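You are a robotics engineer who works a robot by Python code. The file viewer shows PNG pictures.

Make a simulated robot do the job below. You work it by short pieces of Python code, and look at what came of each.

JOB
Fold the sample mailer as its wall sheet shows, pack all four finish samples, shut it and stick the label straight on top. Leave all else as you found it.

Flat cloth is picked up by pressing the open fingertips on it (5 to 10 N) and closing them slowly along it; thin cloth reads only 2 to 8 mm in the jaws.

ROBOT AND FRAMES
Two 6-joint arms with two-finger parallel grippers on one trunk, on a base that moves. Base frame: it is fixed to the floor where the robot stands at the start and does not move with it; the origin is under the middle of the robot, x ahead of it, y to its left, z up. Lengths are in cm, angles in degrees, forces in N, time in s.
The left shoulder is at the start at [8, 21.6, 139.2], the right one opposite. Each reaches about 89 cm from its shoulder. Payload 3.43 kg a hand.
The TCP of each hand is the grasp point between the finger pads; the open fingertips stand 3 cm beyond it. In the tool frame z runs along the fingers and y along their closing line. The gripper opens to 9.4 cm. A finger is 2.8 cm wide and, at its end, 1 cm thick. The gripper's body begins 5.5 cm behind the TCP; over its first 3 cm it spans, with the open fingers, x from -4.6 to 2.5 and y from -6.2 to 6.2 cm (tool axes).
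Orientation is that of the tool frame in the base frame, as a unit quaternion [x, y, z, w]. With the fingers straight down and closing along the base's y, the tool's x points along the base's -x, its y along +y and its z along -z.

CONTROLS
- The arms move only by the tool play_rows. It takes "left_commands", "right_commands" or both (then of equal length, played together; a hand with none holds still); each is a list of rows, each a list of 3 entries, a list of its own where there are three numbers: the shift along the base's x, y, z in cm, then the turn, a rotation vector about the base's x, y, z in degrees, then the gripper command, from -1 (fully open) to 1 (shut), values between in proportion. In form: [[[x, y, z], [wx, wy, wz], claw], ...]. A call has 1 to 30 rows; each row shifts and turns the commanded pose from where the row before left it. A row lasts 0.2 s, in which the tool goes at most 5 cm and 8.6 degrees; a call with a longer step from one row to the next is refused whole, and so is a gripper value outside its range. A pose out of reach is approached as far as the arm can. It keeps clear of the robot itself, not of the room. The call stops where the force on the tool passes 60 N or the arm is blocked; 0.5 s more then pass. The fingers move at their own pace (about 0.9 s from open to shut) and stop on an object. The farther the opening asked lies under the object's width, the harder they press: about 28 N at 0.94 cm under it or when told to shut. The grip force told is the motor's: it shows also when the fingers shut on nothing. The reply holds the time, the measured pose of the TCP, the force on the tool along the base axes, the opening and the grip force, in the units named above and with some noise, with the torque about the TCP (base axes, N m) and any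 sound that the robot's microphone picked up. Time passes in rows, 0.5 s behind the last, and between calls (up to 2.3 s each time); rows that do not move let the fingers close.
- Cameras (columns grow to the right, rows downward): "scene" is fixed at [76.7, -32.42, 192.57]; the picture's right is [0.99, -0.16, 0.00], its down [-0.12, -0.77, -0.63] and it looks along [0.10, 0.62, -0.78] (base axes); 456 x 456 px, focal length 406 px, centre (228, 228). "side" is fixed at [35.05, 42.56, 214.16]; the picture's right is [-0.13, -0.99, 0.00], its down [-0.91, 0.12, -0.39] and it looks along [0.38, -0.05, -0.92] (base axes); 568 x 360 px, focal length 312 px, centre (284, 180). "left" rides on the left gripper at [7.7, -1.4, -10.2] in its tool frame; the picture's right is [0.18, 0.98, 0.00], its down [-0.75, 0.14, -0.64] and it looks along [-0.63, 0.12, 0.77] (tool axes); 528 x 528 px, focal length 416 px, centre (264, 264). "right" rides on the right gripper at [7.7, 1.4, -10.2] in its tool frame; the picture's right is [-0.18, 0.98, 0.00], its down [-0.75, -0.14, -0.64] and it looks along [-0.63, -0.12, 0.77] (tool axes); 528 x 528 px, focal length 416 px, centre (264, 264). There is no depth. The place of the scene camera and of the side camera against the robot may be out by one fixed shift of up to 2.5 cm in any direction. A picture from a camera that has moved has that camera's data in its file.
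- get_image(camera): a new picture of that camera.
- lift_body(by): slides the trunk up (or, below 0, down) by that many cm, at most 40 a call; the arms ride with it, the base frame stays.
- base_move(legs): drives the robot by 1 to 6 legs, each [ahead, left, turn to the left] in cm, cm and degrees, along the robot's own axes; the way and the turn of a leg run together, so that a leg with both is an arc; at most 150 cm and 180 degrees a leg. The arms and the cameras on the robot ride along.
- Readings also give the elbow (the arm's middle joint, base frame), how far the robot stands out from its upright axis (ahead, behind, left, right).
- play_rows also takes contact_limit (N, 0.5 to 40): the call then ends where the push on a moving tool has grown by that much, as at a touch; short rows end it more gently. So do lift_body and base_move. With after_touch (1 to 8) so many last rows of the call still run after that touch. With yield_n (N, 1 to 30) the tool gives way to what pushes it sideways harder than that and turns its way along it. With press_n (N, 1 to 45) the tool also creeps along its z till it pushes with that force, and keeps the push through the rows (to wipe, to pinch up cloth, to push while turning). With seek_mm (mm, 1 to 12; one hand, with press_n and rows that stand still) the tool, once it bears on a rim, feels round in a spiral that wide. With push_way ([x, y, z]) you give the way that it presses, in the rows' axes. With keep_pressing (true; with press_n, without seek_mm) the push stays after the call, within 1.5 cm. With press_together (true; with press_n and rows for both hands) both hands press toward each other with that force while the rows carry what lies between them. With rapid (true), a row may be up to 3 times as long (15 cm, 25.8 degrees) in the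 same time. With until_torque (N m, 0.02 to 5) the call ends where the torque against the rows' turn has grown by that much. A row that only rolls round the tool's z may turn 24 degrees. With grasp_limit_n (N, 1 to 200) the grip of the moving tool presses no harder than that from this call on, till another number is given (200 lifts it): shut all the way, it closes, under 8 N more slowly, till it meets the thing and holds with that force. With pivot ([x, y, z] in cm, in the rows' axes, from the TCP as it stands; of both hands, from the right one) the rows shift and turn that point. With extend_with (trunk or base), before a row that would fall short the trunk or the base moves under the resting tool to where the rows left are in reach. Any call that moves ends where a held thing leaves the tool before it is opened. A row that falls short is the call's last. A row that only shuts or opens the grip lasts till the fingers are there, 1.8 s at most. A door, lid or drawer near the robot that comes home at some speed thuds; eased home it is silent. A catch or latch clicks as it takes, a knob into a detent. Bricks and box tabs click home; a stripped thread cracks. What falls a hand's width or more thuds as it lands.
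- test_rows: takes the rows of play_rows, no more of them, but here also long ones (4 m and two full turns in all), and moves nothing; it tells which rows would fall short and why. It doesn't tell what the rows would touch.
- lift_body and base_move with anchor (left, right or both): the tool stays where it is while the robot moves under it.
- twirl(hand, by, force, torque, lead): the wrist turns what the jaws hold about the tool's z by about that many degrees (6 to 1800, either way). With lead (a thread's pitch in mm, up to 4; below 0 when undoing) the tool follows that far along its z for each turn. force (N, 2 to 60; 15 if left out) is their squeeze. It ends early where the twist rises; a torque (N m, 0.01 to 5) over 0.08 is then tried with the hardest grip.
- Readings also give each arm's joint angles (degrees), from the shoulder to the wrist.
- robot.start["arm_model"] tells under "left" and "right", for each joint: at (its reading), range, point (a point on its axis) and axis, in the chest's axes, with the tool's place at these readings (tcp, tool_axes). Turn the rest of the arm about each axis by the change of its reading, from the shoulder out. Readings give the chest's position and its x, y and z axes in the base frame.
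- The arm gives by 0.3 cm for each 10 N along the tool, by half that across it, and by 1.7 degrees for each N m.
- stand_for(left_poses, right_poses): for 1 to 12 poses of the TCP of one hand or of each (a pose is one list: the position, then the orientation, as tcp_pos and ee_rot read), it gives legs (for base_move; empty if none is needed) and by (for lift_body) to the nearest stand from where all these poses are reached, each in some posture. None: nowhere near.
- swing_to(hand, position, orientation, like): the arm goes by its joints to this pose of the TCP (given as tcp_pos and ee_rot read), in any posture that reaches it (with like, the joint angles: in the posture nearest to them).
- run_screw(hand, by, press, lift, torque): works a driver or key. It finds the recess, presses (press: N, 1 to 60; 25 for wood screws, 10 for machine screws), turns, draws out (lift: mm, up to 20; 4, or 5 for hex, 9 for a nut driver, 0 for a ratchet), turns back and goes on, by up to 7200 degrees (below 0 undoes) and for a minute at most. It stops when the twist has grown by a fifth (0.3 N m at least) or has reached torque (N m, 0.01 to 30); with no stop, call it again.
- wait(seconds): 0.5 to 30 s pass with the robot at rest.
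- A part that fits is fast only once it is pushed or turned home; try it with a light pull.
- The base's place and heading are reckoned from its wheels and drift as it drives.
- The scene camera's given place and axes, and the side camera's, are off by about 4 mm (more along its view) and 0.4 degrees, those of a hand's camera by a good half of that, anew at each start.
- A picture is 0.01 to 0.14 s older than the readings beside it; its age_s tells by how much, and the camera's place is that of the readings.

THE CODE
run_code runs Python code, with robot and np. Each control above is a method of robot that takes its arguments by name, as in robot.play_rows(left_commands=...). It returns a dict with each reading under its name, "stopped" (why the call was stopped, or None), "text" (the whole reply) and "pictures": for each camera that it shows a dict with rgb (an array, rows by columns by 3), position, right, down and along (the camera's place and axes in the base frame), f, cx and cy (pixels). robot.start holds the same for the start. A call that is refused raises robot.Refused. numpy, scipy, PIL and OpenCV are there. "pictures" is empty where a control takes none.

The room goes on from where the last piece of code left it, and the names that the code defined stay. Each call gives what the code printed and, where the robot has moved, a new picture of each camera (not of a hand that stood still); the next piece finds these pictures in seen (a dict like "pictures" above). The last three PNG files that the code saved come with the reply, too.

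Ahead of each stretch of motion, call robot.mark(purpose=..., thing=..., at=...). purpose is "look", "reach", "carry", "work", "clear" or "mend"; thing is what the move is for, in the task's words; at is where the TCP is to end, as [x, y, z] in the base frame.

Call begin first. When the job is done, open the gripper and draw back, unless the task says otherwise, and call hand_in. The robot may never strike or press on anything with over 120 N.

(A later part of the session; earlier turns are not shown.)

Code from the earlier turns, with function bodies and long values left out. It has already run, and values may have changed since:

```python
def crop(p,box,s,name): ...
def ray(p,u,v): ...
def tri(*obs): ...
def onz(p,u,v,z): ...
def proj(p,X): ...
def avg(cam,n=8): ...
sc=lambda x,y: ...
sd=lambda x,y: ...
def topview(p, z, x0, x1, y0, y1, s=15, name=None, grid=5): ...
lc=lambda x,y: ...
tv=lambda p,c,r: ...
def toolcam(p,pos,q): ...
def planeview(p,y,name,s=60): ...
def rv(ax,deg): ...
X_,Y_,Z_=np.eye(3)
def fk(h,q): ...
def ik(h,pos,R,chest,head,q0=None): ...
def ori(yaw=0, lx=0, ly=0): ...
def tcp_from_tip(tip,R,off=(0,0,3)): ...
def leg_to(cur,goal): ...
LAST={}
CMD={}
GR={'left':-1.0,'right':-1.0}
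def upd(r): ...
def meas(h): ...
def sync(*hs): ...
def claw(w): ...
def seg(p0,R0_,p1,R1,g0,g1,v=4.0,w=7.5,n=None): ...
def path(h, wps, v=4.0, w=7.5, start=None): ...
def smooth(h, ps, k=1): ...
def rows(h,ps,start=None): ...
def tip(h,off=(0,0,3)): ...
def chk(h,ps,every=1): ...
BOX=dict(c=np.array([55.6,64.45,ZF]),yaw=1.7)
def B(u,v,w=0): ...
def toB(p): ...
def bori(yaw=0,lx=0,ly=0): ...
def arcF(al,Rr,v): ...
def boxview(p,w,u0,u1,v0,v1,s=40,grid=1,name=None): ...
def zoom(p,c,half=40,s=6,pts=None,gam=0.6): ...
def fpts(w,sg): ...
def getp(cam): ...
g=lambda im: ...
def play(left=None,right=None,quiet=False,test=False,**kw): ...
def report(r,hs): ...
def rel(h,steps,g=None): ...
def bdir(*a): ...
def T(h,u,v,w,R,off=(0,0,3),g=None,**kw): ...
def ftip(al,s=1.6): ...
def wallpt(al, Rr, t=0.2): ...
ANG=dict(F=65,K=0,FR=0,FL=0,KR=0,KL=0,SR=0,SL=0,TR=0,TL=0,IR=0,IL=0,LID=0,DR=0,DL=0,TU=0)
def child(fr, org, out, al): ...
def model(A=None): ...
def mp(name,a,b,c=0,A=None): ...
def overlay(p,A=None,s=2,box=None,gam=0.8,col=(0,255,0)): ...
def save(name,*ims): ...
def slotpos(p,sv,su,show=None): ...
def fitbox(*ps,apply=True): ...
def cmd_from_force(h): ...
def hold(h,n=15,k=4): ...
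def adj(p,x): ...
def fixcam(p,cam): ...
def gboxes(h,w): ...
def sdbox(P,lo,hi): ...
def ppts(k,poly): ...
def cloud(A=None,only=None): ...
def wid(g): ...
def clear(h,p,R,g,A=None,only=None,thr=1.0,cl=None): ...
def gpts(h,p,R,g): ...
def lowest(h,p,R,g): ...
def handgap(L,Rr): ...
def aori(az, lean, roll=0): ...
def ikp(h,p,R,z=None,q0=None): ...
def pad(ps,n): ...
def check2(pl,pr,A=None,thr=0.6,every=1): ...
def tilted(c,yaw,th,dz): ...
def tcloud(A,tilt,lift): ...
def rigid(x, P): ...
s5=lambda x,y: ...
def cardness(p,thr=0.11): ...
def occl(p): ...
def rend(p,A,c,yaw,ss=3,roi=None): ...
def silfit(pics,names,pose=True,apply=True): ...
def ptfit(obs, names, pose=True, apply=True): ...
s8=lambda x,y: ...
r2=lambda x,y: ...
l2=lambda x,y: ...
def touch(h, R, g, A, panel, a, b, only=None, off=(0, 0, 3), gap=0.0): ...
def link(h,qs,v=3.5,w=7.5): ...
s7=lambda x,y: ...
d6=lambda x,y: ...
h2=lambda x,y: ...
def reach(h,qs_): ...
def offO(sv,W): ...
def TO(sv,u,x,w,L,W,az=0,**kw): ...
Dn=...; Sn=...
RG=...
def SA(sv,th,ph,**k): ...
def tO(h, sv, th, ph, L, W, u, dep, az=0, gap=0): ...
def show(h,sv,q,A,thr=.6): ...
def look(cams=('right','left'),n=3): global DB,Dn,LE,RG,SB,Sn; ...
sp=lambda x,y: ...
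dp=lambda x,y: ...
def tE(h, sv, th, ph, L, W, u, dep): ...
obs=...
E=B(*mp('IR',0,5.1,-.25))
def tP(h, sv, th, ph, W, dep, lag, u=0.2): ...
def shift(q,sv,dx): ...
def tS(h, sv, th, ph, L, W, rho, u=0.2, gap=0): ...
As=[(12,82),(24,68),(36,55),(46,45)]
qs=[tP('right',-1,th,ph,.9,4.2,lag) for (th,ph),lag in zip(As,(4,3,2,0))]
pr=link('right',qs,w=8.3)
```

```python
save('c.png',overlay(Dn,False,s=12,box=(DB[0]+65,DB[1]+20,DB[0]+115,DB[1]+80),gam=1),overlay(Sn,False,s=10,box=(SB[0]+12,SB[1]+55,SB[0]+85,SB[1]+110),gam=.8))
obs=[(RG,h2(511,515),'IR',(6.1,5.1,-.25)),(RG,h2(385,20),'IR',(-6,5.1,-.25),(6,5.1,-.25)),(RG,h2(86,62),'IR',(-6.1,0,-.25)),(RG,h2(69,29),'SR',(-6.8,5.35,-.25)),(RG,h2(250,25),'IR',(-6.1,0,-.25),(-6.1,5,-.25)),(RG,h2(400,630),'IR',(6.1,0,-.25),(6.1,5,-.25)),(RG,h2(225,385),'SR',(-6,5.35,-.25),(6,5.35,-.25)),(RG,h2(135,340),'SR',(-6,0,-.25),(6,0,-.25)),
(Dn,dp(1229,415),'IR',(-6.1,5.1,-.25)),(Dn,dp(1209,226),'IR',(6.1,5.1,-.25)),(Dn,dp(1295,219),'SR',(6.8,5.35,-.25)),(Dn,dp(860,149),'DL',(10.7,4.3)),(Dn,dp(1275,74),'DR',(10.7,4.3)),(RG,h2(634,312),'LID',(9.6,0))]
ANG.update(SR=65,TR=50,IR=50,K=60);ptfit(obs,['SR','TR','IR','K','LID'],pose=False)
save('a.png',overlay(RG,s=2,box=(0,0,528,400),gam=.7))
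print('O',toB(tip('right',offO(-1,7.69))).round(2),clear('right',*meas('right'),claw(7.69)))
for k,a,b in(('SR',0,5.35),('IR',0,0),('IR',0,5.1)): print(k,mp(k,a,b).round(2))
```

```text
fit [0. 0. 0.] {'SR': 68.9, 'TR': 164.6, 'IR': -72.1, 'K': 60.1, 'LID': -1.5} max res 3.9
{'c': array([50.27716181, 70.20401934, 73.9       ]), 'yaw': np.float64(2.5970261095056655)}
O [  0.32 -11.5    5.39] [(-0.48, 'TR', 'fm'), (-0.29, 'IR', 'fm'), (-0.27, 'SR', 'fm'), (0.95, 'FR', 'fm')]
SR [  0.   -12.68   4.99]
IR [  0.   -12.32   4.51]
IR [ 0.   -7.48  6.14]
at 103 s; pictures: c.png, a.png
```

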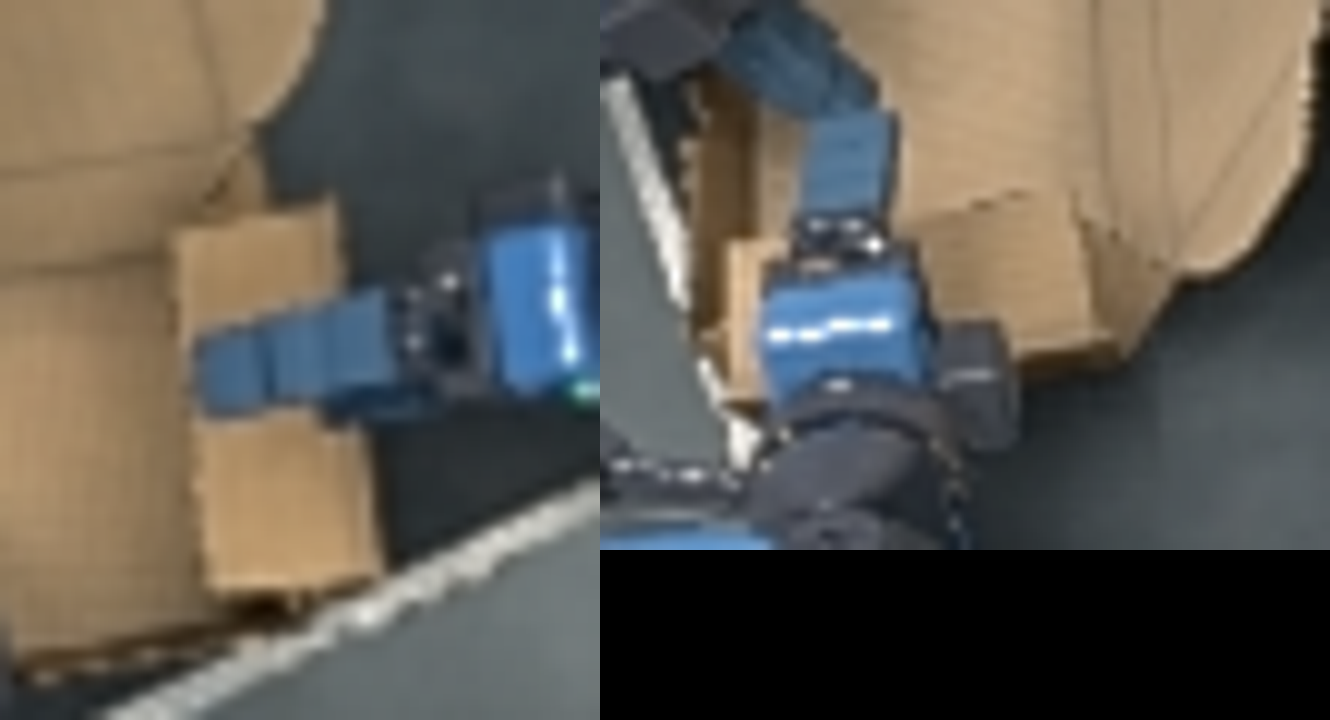

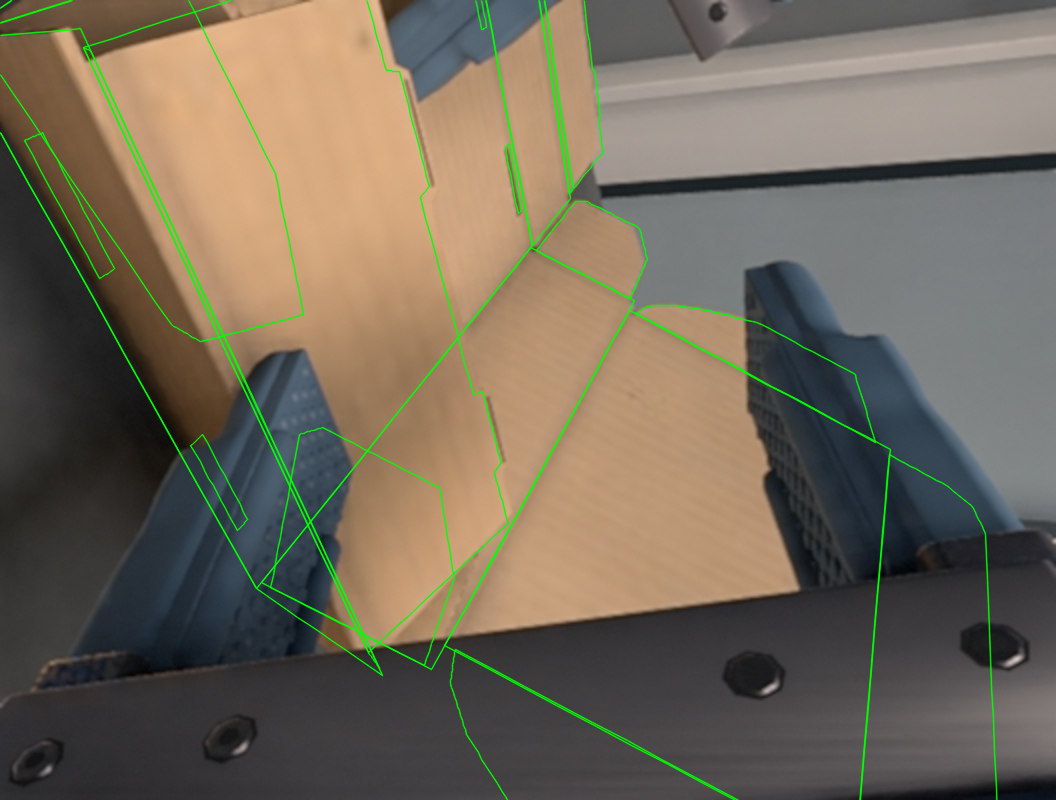

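```python
ANG.update(SR=67,TR=75,IR=19)
cz=lambda x,y:(DB[0]+65+x/12,DB[1]+20+y/12);sz=lambda x,y:(SB[0]+12+(x-600)/10,SB[1]+55+y/10)
ims=[]
for kr in(110,130):
    ims.append(overlay(RG,dict(KR=kr),s=4,box=(150,220,290,340),gam=1))
ims.append(overlay(RG,False,s=4,box=(150,220,290,340),gam=1.4))
save('a.png',*ims)
bx=(DB[0]+70,DB[1]+22,DB[0]+105,DB[1]+52);bs=(SB[0]+45,SB[1]+65,SB[0]+80,SB[1]+100)
save('b.png',*[overlay(Dn,dict(KR=kr),s=12,box=bx,gam=1) for kr in(110,130)],overlay(Dn,False,s=12,box=bx,gam=1.3))
save('c.png',*[overlay(Sn,dict(KR=kr),s=12,box=bs,gam=1) for kr in(110,130)],overlay(Sn,False,s=12,box=bs,gam=1.3))
for kr in(110,120,130): print(kr,[mp('KR',a,b,0,dict(KR=kr)).round(1).tolist() for a,b in((4.72,3.7),(3.65,6.1))])
```

```text
110 [[5.9, -9.2, 5.8], [3.4, -8.4, 6.0]]
120 [[6.1, -8.6, 5.7], [3.8, -7.5, 5.8]]
130 [[6.4, -8.1, 5.5], [4.3, -6.6, 5.5]]
at 103 s; pictures: a.png, b.png, c.png
```

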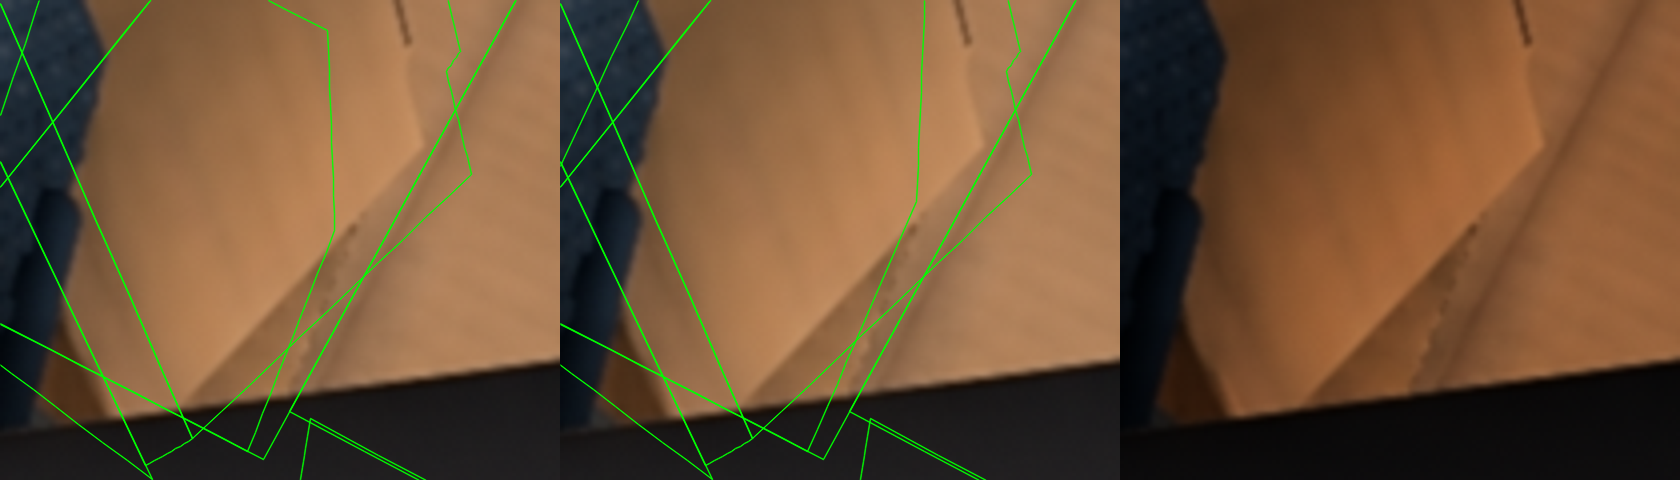

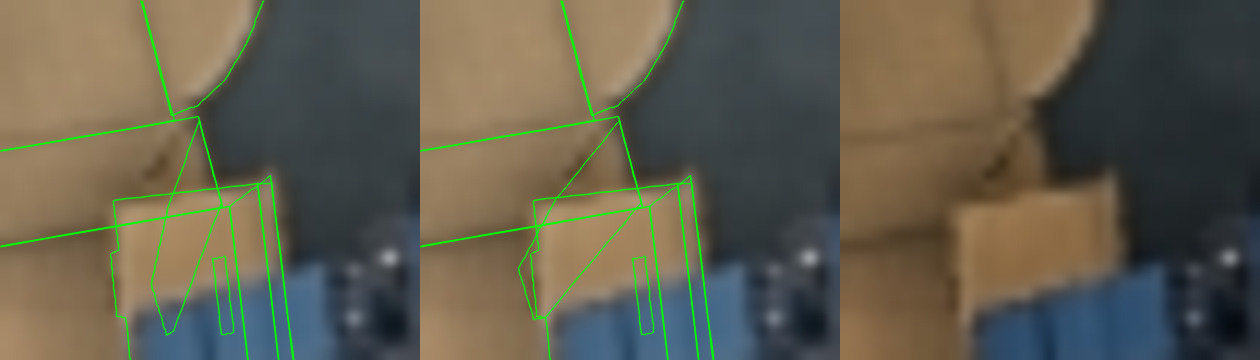

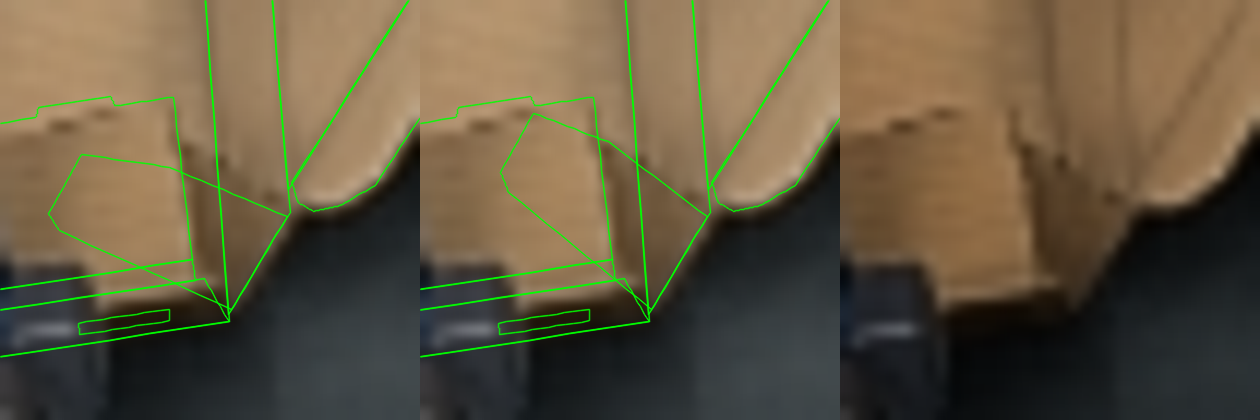

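```python
import inspect
look()
```

```text
at 103 s; pictures: a.png, c.png, b.png
```

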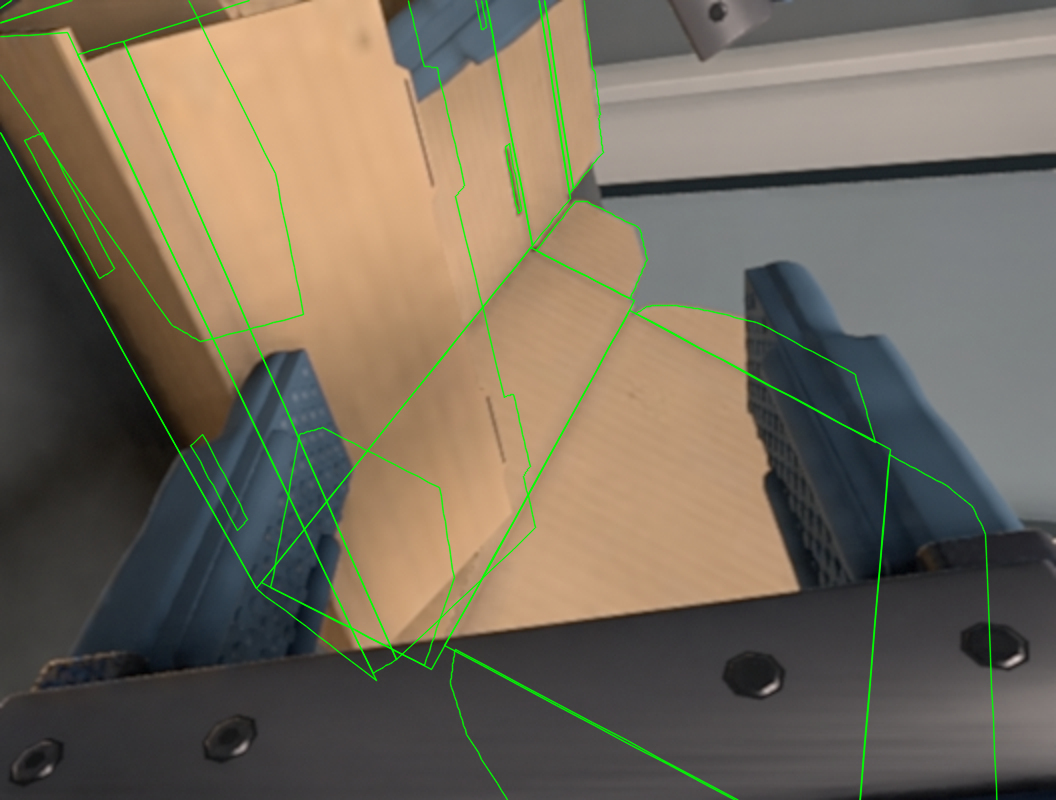

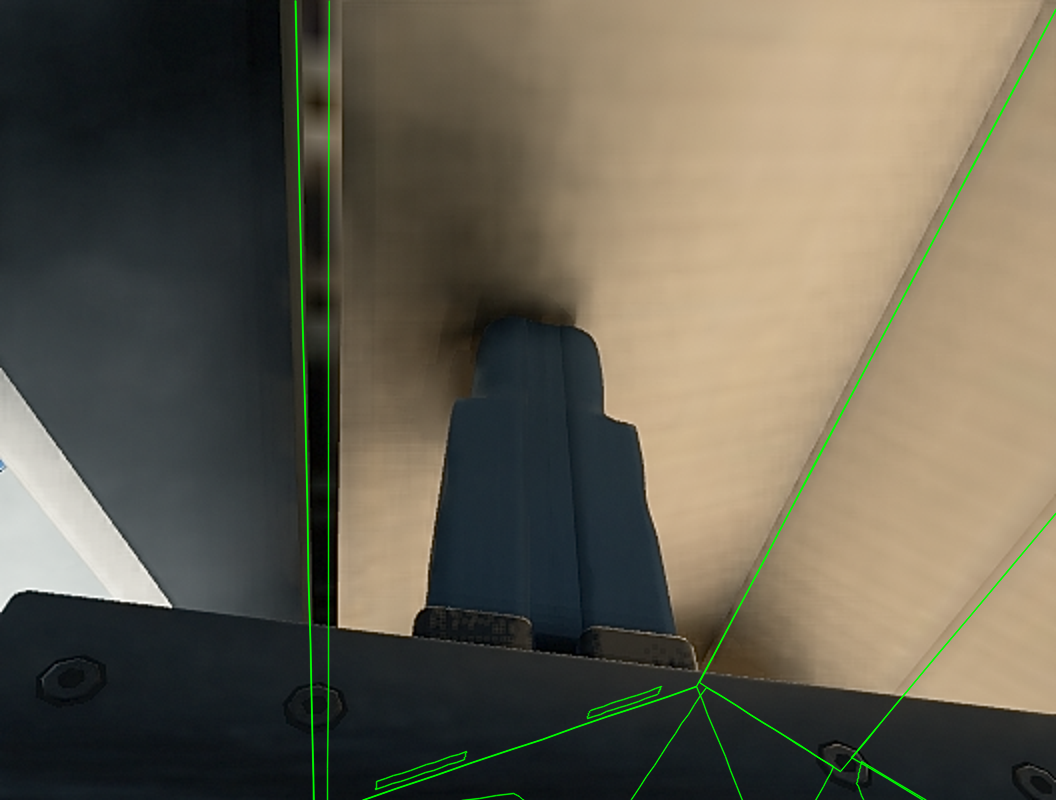

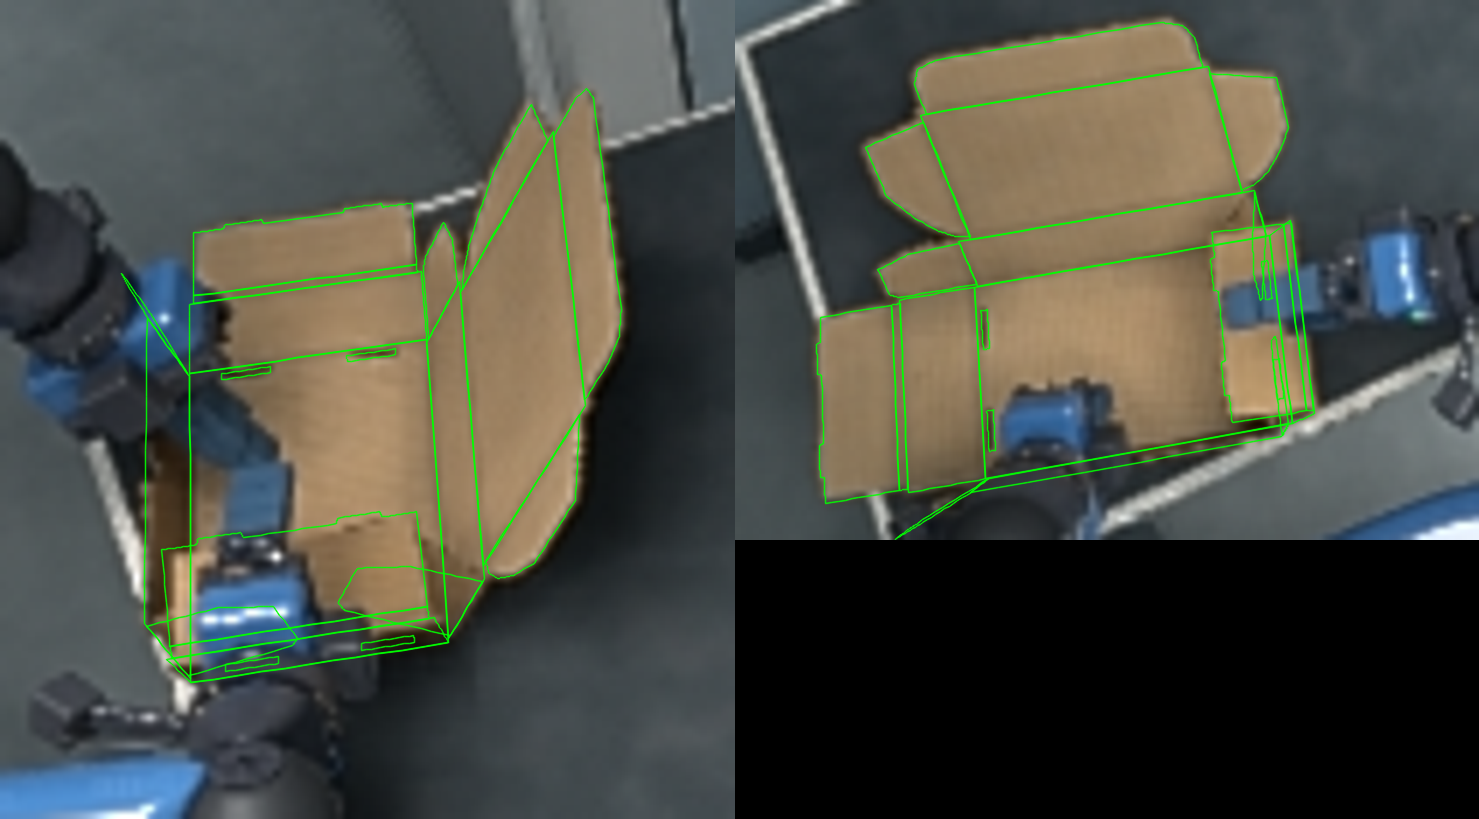

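```python
_model0=model
def model(A=None):
    M=_model0(A);d=np.array([0,0,-.125])
    return {k:((fr[0]+d,fr[1],fr[2],fr[3]),poly) for k,(fr,poly) in M.items()}
def cloud(A=None,only=None):
    out={};Rb=rv(Z_,BOX['yaw'])
    for k,((o,ex,ey,n),poly) in model(A).items():
        if k.startswith('slot') or(only and k not in only): continue
        q=ppts(k,poly);P=o+q[:,:1]*ex+q[:,1:]*ey
        out[k]=BOX['c']+np.vstack([P+.125*n,P-.125*n])@Rb.T
    return out
obs=[(RG,h2(512,512),'IR',(6.15,5.1,-.125)),(RG,h2(395,640),'IR',(6.15,0,-.125),(6.15,5,-.125)),(RG,h2(85,57),'IR',(-6.15,0,-.125)),(RG,h2(68,32),'SR',(-6.55,5.35,-.125)),(RG,h2(385,10),'IR',(-6,5.1,-.125),(6,5.1,-.125)),(RG,h2(230,390),'SR',(-6,5.35,-.125),(6,5.35,-.125))]
ptfit(obs,['SR','TR','IR'],pose=False)
ANG['KR']=125;ANG['FR']=88
save('a.png',overlay(RG,s=2,box=(0,0,528,400),gam=.7))
p,R=meas('right');W=LAST['right_width']
for nm,off in(('O pad edge',(0,-W/2,3)),('O back edge',(0,-W/2-1.05,3)),('I pad edge',(0,W/2,3))): print(nm,toB(p+R@np.array(off)).round(2))
for nm,a in(('knee',('SR',0,5.35,-.125)),('knee2',('IR',0,0,-.125)),('free',('IR',0,5.1,-.125)),('top',('TU',5,4.65))): print(nm,mp(*a).round(2))
for ly in(0,15,30):
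    for lx,u,w in((-4,16,16),(-4,5.6,17),(-15,16,16)):
        R=bori(-90,lx,ly);q=T('left',u,4,w,R);print(ly,lx,u,ikp('left',*q[:2]))
```

```text
fit [-0. -0. -0.] {'SR': 69.0, 'TR': 158.3, 'IR': -68.4} max res 1.9
{'c': array([50.2766377 , 70.20394375, 73.9       ]), 'yaw': np.float64(2.59693981389665)}
O pad edge [  0.32 -11.5    5.39]
O back edge [  0.32 -11.87   4.41]
I pad edge [ 0.3  -8.83 12.61]
knee [  0.   -12.79   4.82]
knee2 [  0.   -12.31   4.54]
free [ 0.   -7.55  6.38]
top [18.2   5.   19.24]
0 -4 16 m5 [-18, 25, 89, 0, -110, -84]
0 -4 5.6 !1.5 m0 [-19, 8, 114, -1, -115, -83]
0 -15 16 m13 [-18, 18, 99, -2, -102, -84]
15 -4 16 m6 [-11, 24, 89, 16, -109, -85]
15 -4 5.6 !0.8 m0 [-10, 8, 113, 17, -115, -83]
15 -15 16 m15 [-11, 17, 99, 15, -100, -85]
30 -4 16 m8 [-4, 24, 85, 32, -107, -87]
30 -4 5.6 m0 [-2, 9, 109, 34, -115, -84]
30 -15 16 m17 [-4, 17, 95, 31, -98, -86]
at 103 s; pictures: a.png
```

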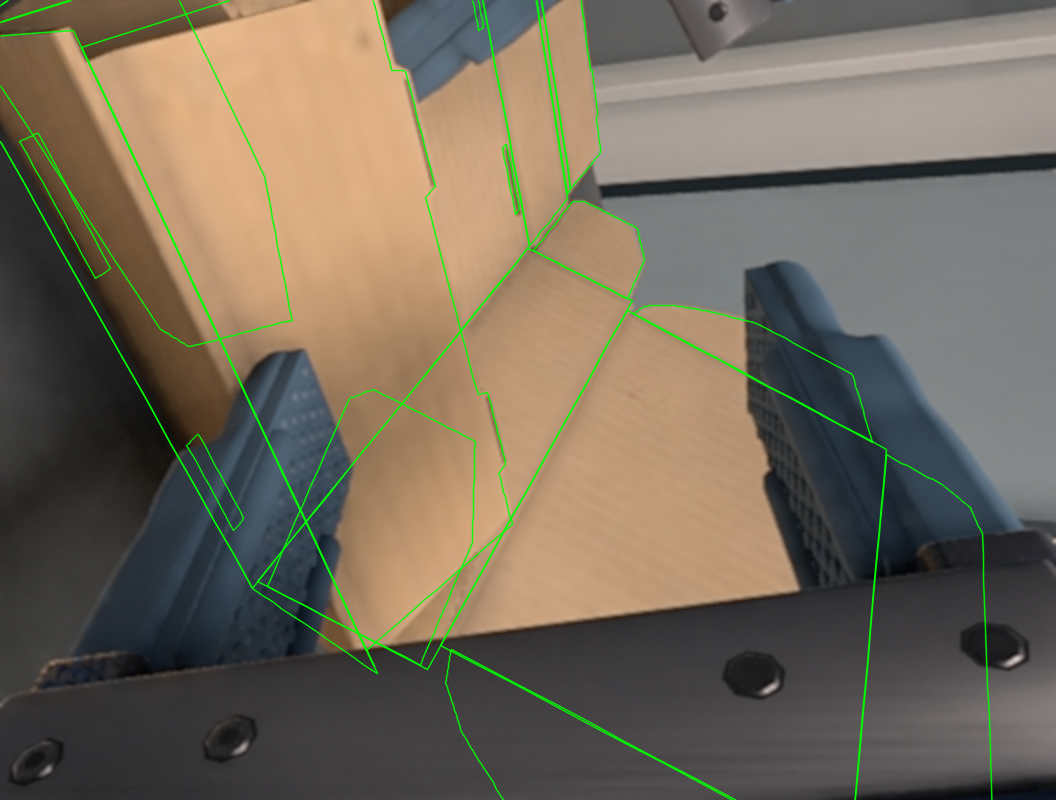

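```python
RG=avg('right',8)
save('a.png',overlay(RG,False,s=8,box=(0,0,130,110),gam=.8))
save('b.png',overlay(RG,False,s=6,box=(90,160,290,340),gam=.8))
save('c.png',overlay(RG,False,s=2,gam=.8))
```

```text
at 103 s; pictures: a.png, b.png, c.png
```

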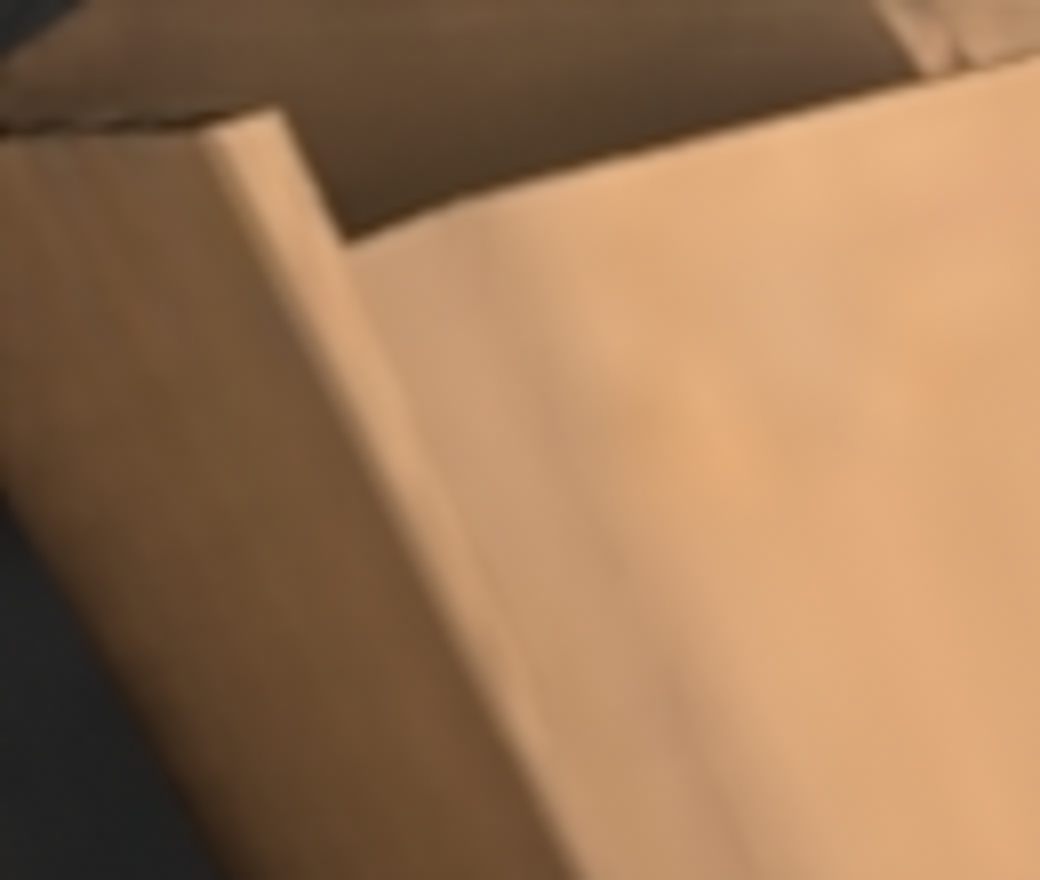

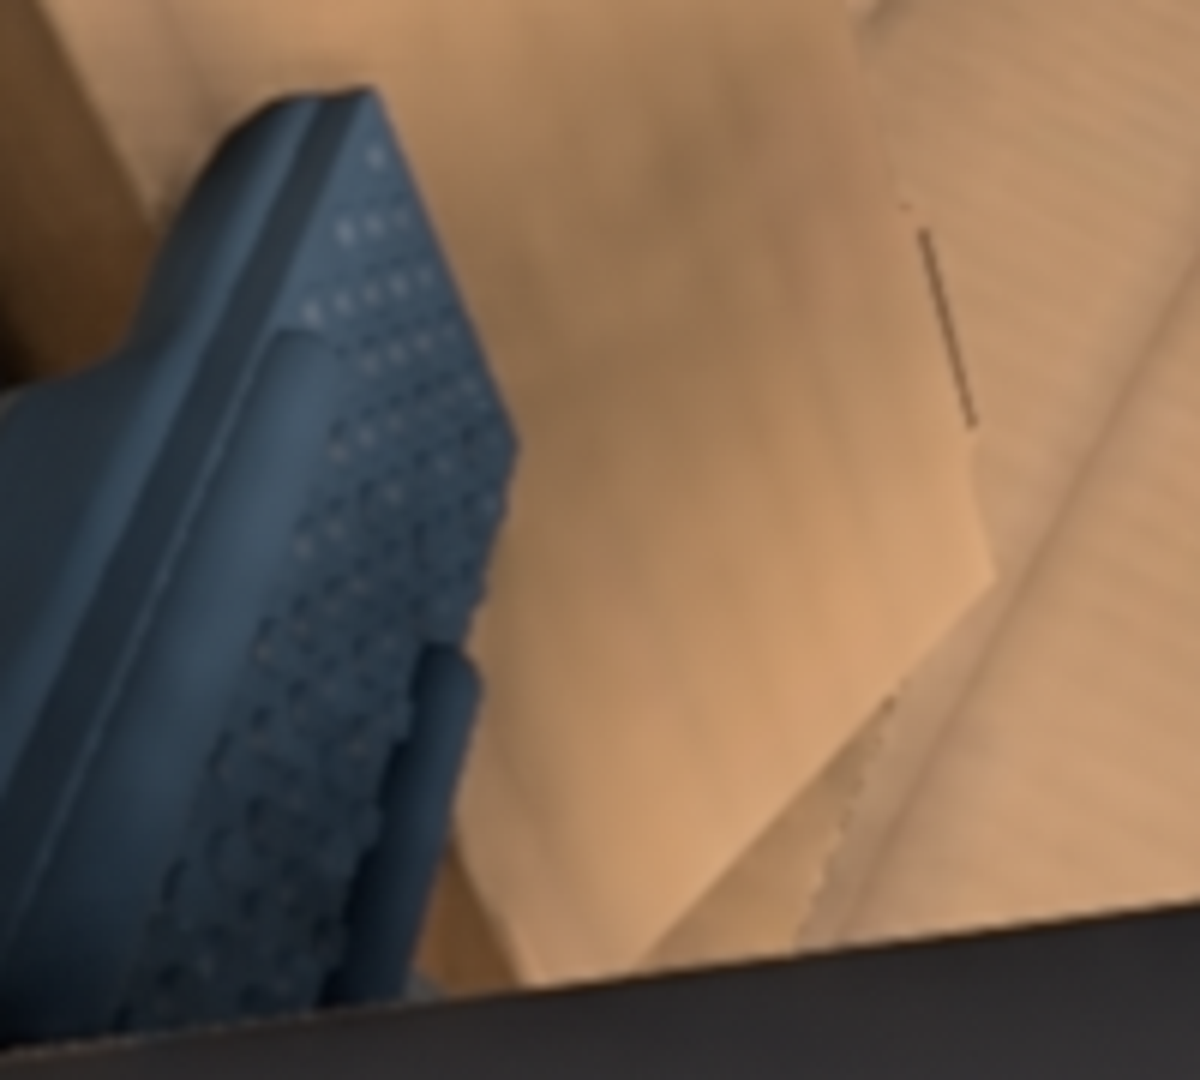

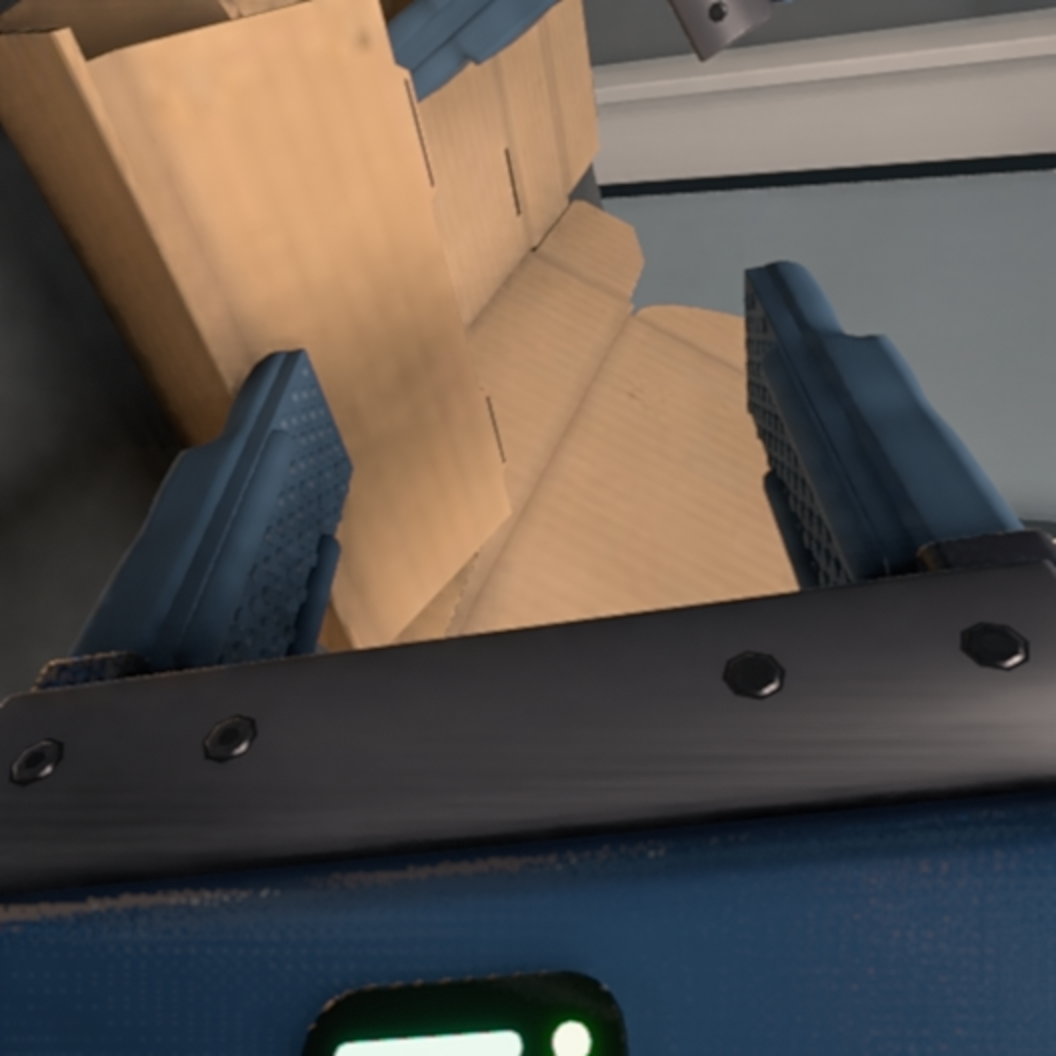

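```python
ANG.update(SR=68,TR=80,IR=12)
RL=bori(-90,-13,0)
def lidpose(K,fl,W,d,v=4,gap=0,ctr=False):
    A=dict(K=K,LID=fl,TU=max(fl,0));E=B(*mp('TU',v,4.65,0,A))
    return (tcp_from_tip(E,RL,(0,0 if ctr else W/2-.35-gap,3-d)),RL,claw(W)),A
q0,_=lidpose(60,-1.5,6,3,gap=1.0)
print(toB(q0[0]+q0[1]@[0,0,3]).round(1),clear('left',*q0,thr=2),ikp('left',*q0[:2]))
c0=cmd_from_force('left');print(c0.round(2),CMD['left'][0].round(2))
CMD['left']=(c0,CMD['left'][1])
up=rel('left',[(0,0,1.2),(0,0,2)])
ap=path('left',[T('left',1.5,3.6,13,bori(-90,-19,2),g=1),T('left',9.5,4,21.8,RL,g=claw(4)),(q0[0]+[0,0,4.8]+np.array(bdir(-1.1,0,0)),RL,claw(6)),q0],v=4.2,start=up[-1])
pl=up+ap
check2(pl,None,thr=1.0)
arc=[]
for K,fl,W,d in((60,-1.5,6,3),(64,0,6,3.1),(69,1.5,5.5,3.3),(74,3,5,3.6),(79,4,4.2,3.9),(84,5,3.4,4.1),(88,6,2.6,4.3)):
    q,A=lidpose(K,fl,W,d);arc.append(q);print(K,toB(q[0]+q[1]@[0,0,3]).round(1),clear('left',*q,A=A,thr=.6),ikp('left',*q[:2]),handgap(q,(*meas('right'),GR['right'])))
qf,Af=lidpose(90,6.5,0.7,4.3,ctr=True);print(toB(qf[0]+qf[1]@[0,0,3]).round(1),ikp('left',*qf[:2]))
print(len(pl),play(left=pl+arc+[qf],test=True))
robot.mark(purpose='work',thing='right side wall of the mailer',at=[float(x) for x in CMD['right'][0]+bdir(0,.28,.53)])
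r=play(right=rel('right',[(0,.14,.3),(0,.14,.23),(0,0,0),(0,0,0)]))
print(LAST['left_force'],LAST['right_force'])
```

```text
[17.3  4.  15.9] [(1.05, 'LID', 'fm'), (1.29, 'TU', 'fm'), (1.3, 'TU', 'fp2'), (1.5, 'TU', 'fp')] m12 [-18, 21, 94, -1, -103, -84]
[46.46 73.08 75.84] [46.13 73.29 75.87]
hand gap min 6.9
   left 0 [(-0.06, 'floor', 'fm'), (0.35, 'floor', 'fp')]
left n 12 max err 0.89 min margin 0 [ -18.   21.    0.   94.   -1. -103.  -84.]
60 [16.3  4.  15.7] [(0.26, 'TU', 'fp2')] m12 [-18, 20, 96, -1, -103, -84] 13.6
64 [14.6  4.  16.6] [(0.25, 'TU', 'fp2')] m9 [-18, 18, 101, -1, -106, -84] 13.4
69 [12.5  4.  17.4] [(0.24, 'TU', 'fp2')] m6 [-19, 15, 106, -2, -109, -84] 13.5
74 [10.4  4.  17.9] [(0.23, 'TU', 'fp2')] m4 [-19, 12, 111, -2, -111, -84] 12.7
79 [ 8.5  4.  18.1] [(0.23, 'TU', 'fp2')] m3 [-19, 10, 115, -2, -112, -83] 12.2
84 [ 6.6  4.  18.1] [(0.23, 'TU', 'fp2'), (0.52, 'TU', 'fp')] m2 [-20, 7, 119, -2, -113, -83] 11.9
88 [ 5.1  4.  18. ] [(0.23, 'TU', 'fp2'), (0.34, 'TU', 'fp'), (0.59, 'LID', 'fp')] m2 [-20, 5, 121, -2, -113, -83] 11.7
[ 5.   4.  18.1] m2 [-20, 5, 121, -2, -113, -83]
left hand would fall short: row 8 (row 8: joint 5 at its end (1 is at the shoulder); short by 1.1 cm and 1.0 degrees; another posture of the arm reaches the last pose; with extend_with the robot looks for a place from which the rows are in reach)
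12 False
right tcp [51.04 57.74 84.17] tipB [ 0.18 -9.67  9.24] err [ 0.01 -0.14  0.57] 0.3deg F [0.3, -7.3, 14.2] T [-0.23, 0.18, 0.12] w 7.75 gf 0.0 q [9, -14, 0, 97, 70, -85, -6]
    clock: 103.9
[-0.8, 5.7, 32.6] [0.3, -7.3, 14.2]
at 104 s; pictures: scene, right, side
```

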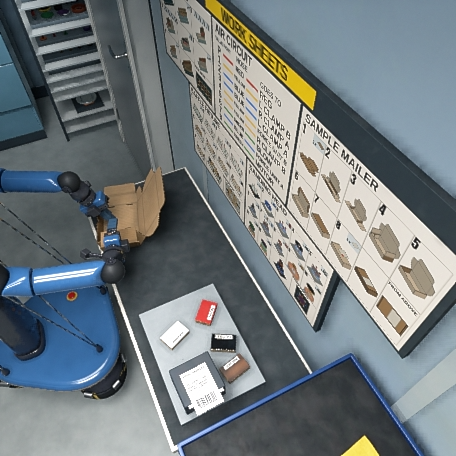

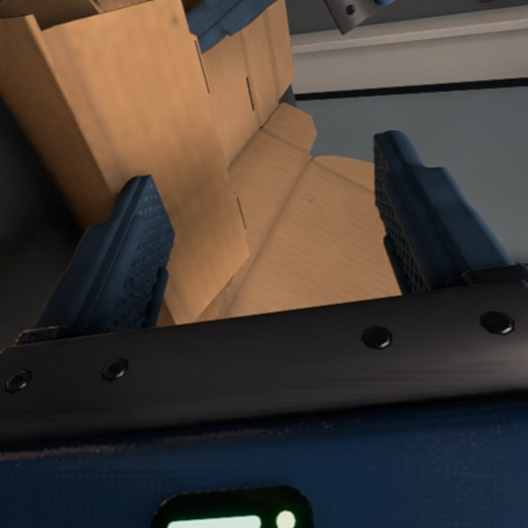

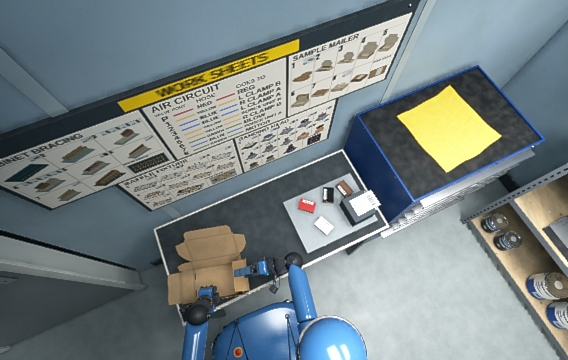

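```python
RL=bori(-90,-15,0)
q0,_=lidpose(58,-1.5,6.5,2.8,gap=0.9)
print(toB(q0[0]+q0[1]@[0,0,3]).round(1),[clear('left',*q0,A=dict(K=k),thr=1.2) for k in(53,58,63)])
CMD['left']=(cmd_from_force('left'),CMD['left'][1])
up=rel('left',[(0,0,.1),(0,0,1.2),(0,0,2)])
ap=path('left',[T('left',2,3.6,13,bori(-90,-24,2),g=1),T('left',10.5,4,21.3,bori(-90,-22,0),g=claw(5)),(q0[0]+[0,0,4.6]+np.array(bdir(-1.1,0,0)),bori(-90,-17,0),claw(6.5)),q0],v=4.2,start=up[-1])
pl=up+ap
arc=[]
for K,fl,W,d in((58,-1.5,6.5,2.9),(63,0,6.5,3.1),(68,1.5,5.8,3.3),(73,3,5,3.6),(78,4,4.2,3.9),(83,5,3.4,4.1),(87,6,2.6,4.3)):
    q,A=lidpose(K,fl,W,d);arc.append(q)
qf,Af=lidpose(90,6.5,0.7,4.3,ctr=True)
pr=rel('right',[(0,.3,0),(0,.25,-.03)])
check2(pl,None,A=dict(K=58),thr=1.0)
ok=play(left=pl+arc+[qf],right=pr,test=True);print(len(pl),ok)
if ok:
    robot.mark(purpose='reach',thing='lid of the mailer',at=[float(x) for x in q0[0]])
    r=play(left=pl,right=pr)
    look()
```

```text
[17.7  4.  15.6] [[(-0.07, 'TU', 'fp'), (0.82, 'TU', 'fp2')], [(1.17, 'TU', 'fp2')], [(-0.14, 'LID', 'fm'), (0.58, 'TU', 'fm')]]
hand gap min 6.7
   left 0 [(-0.52, 'floor', 'fm'), (-0.45, 'floor', 'fp'), (0.64, 'floor', 'fm2')]
   left 1 [(0.04, 'floor', 'fm'), (0.47, 'floor', 'fp')]
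left n 13 max err 0.00 min margin 7 [ -18.   20.    0.   95.   -2. -100.  -85.]
13 True
left tcp [66.71 75.15 91.79] tipB [17.43  4.21 15.  ] err [-0.29  0.18 -0.58] 0.3deg F [-0.1, 0.1, 0.0] T [0.03, -0.01, 0.01] w 6.5 gf 0.0 q [-18, 19, 0, 95, -2, -99, -85]
right tcp [51.1  58.36 84.32] tipB [ 0.27 -9.04  9.42] err [ 0.09 -0.07  0.75] 0.7deg F [-4.3, -5.1, 19.5] T [-0.01, 0.24, 0.19] w 7.67 gf 0.1 q [7, -14, 0, 97, 71, -84, -5]
    clock: 107.6
at 108 s; pictures: scene, right, left, side, a.png, c.png, b.png
```

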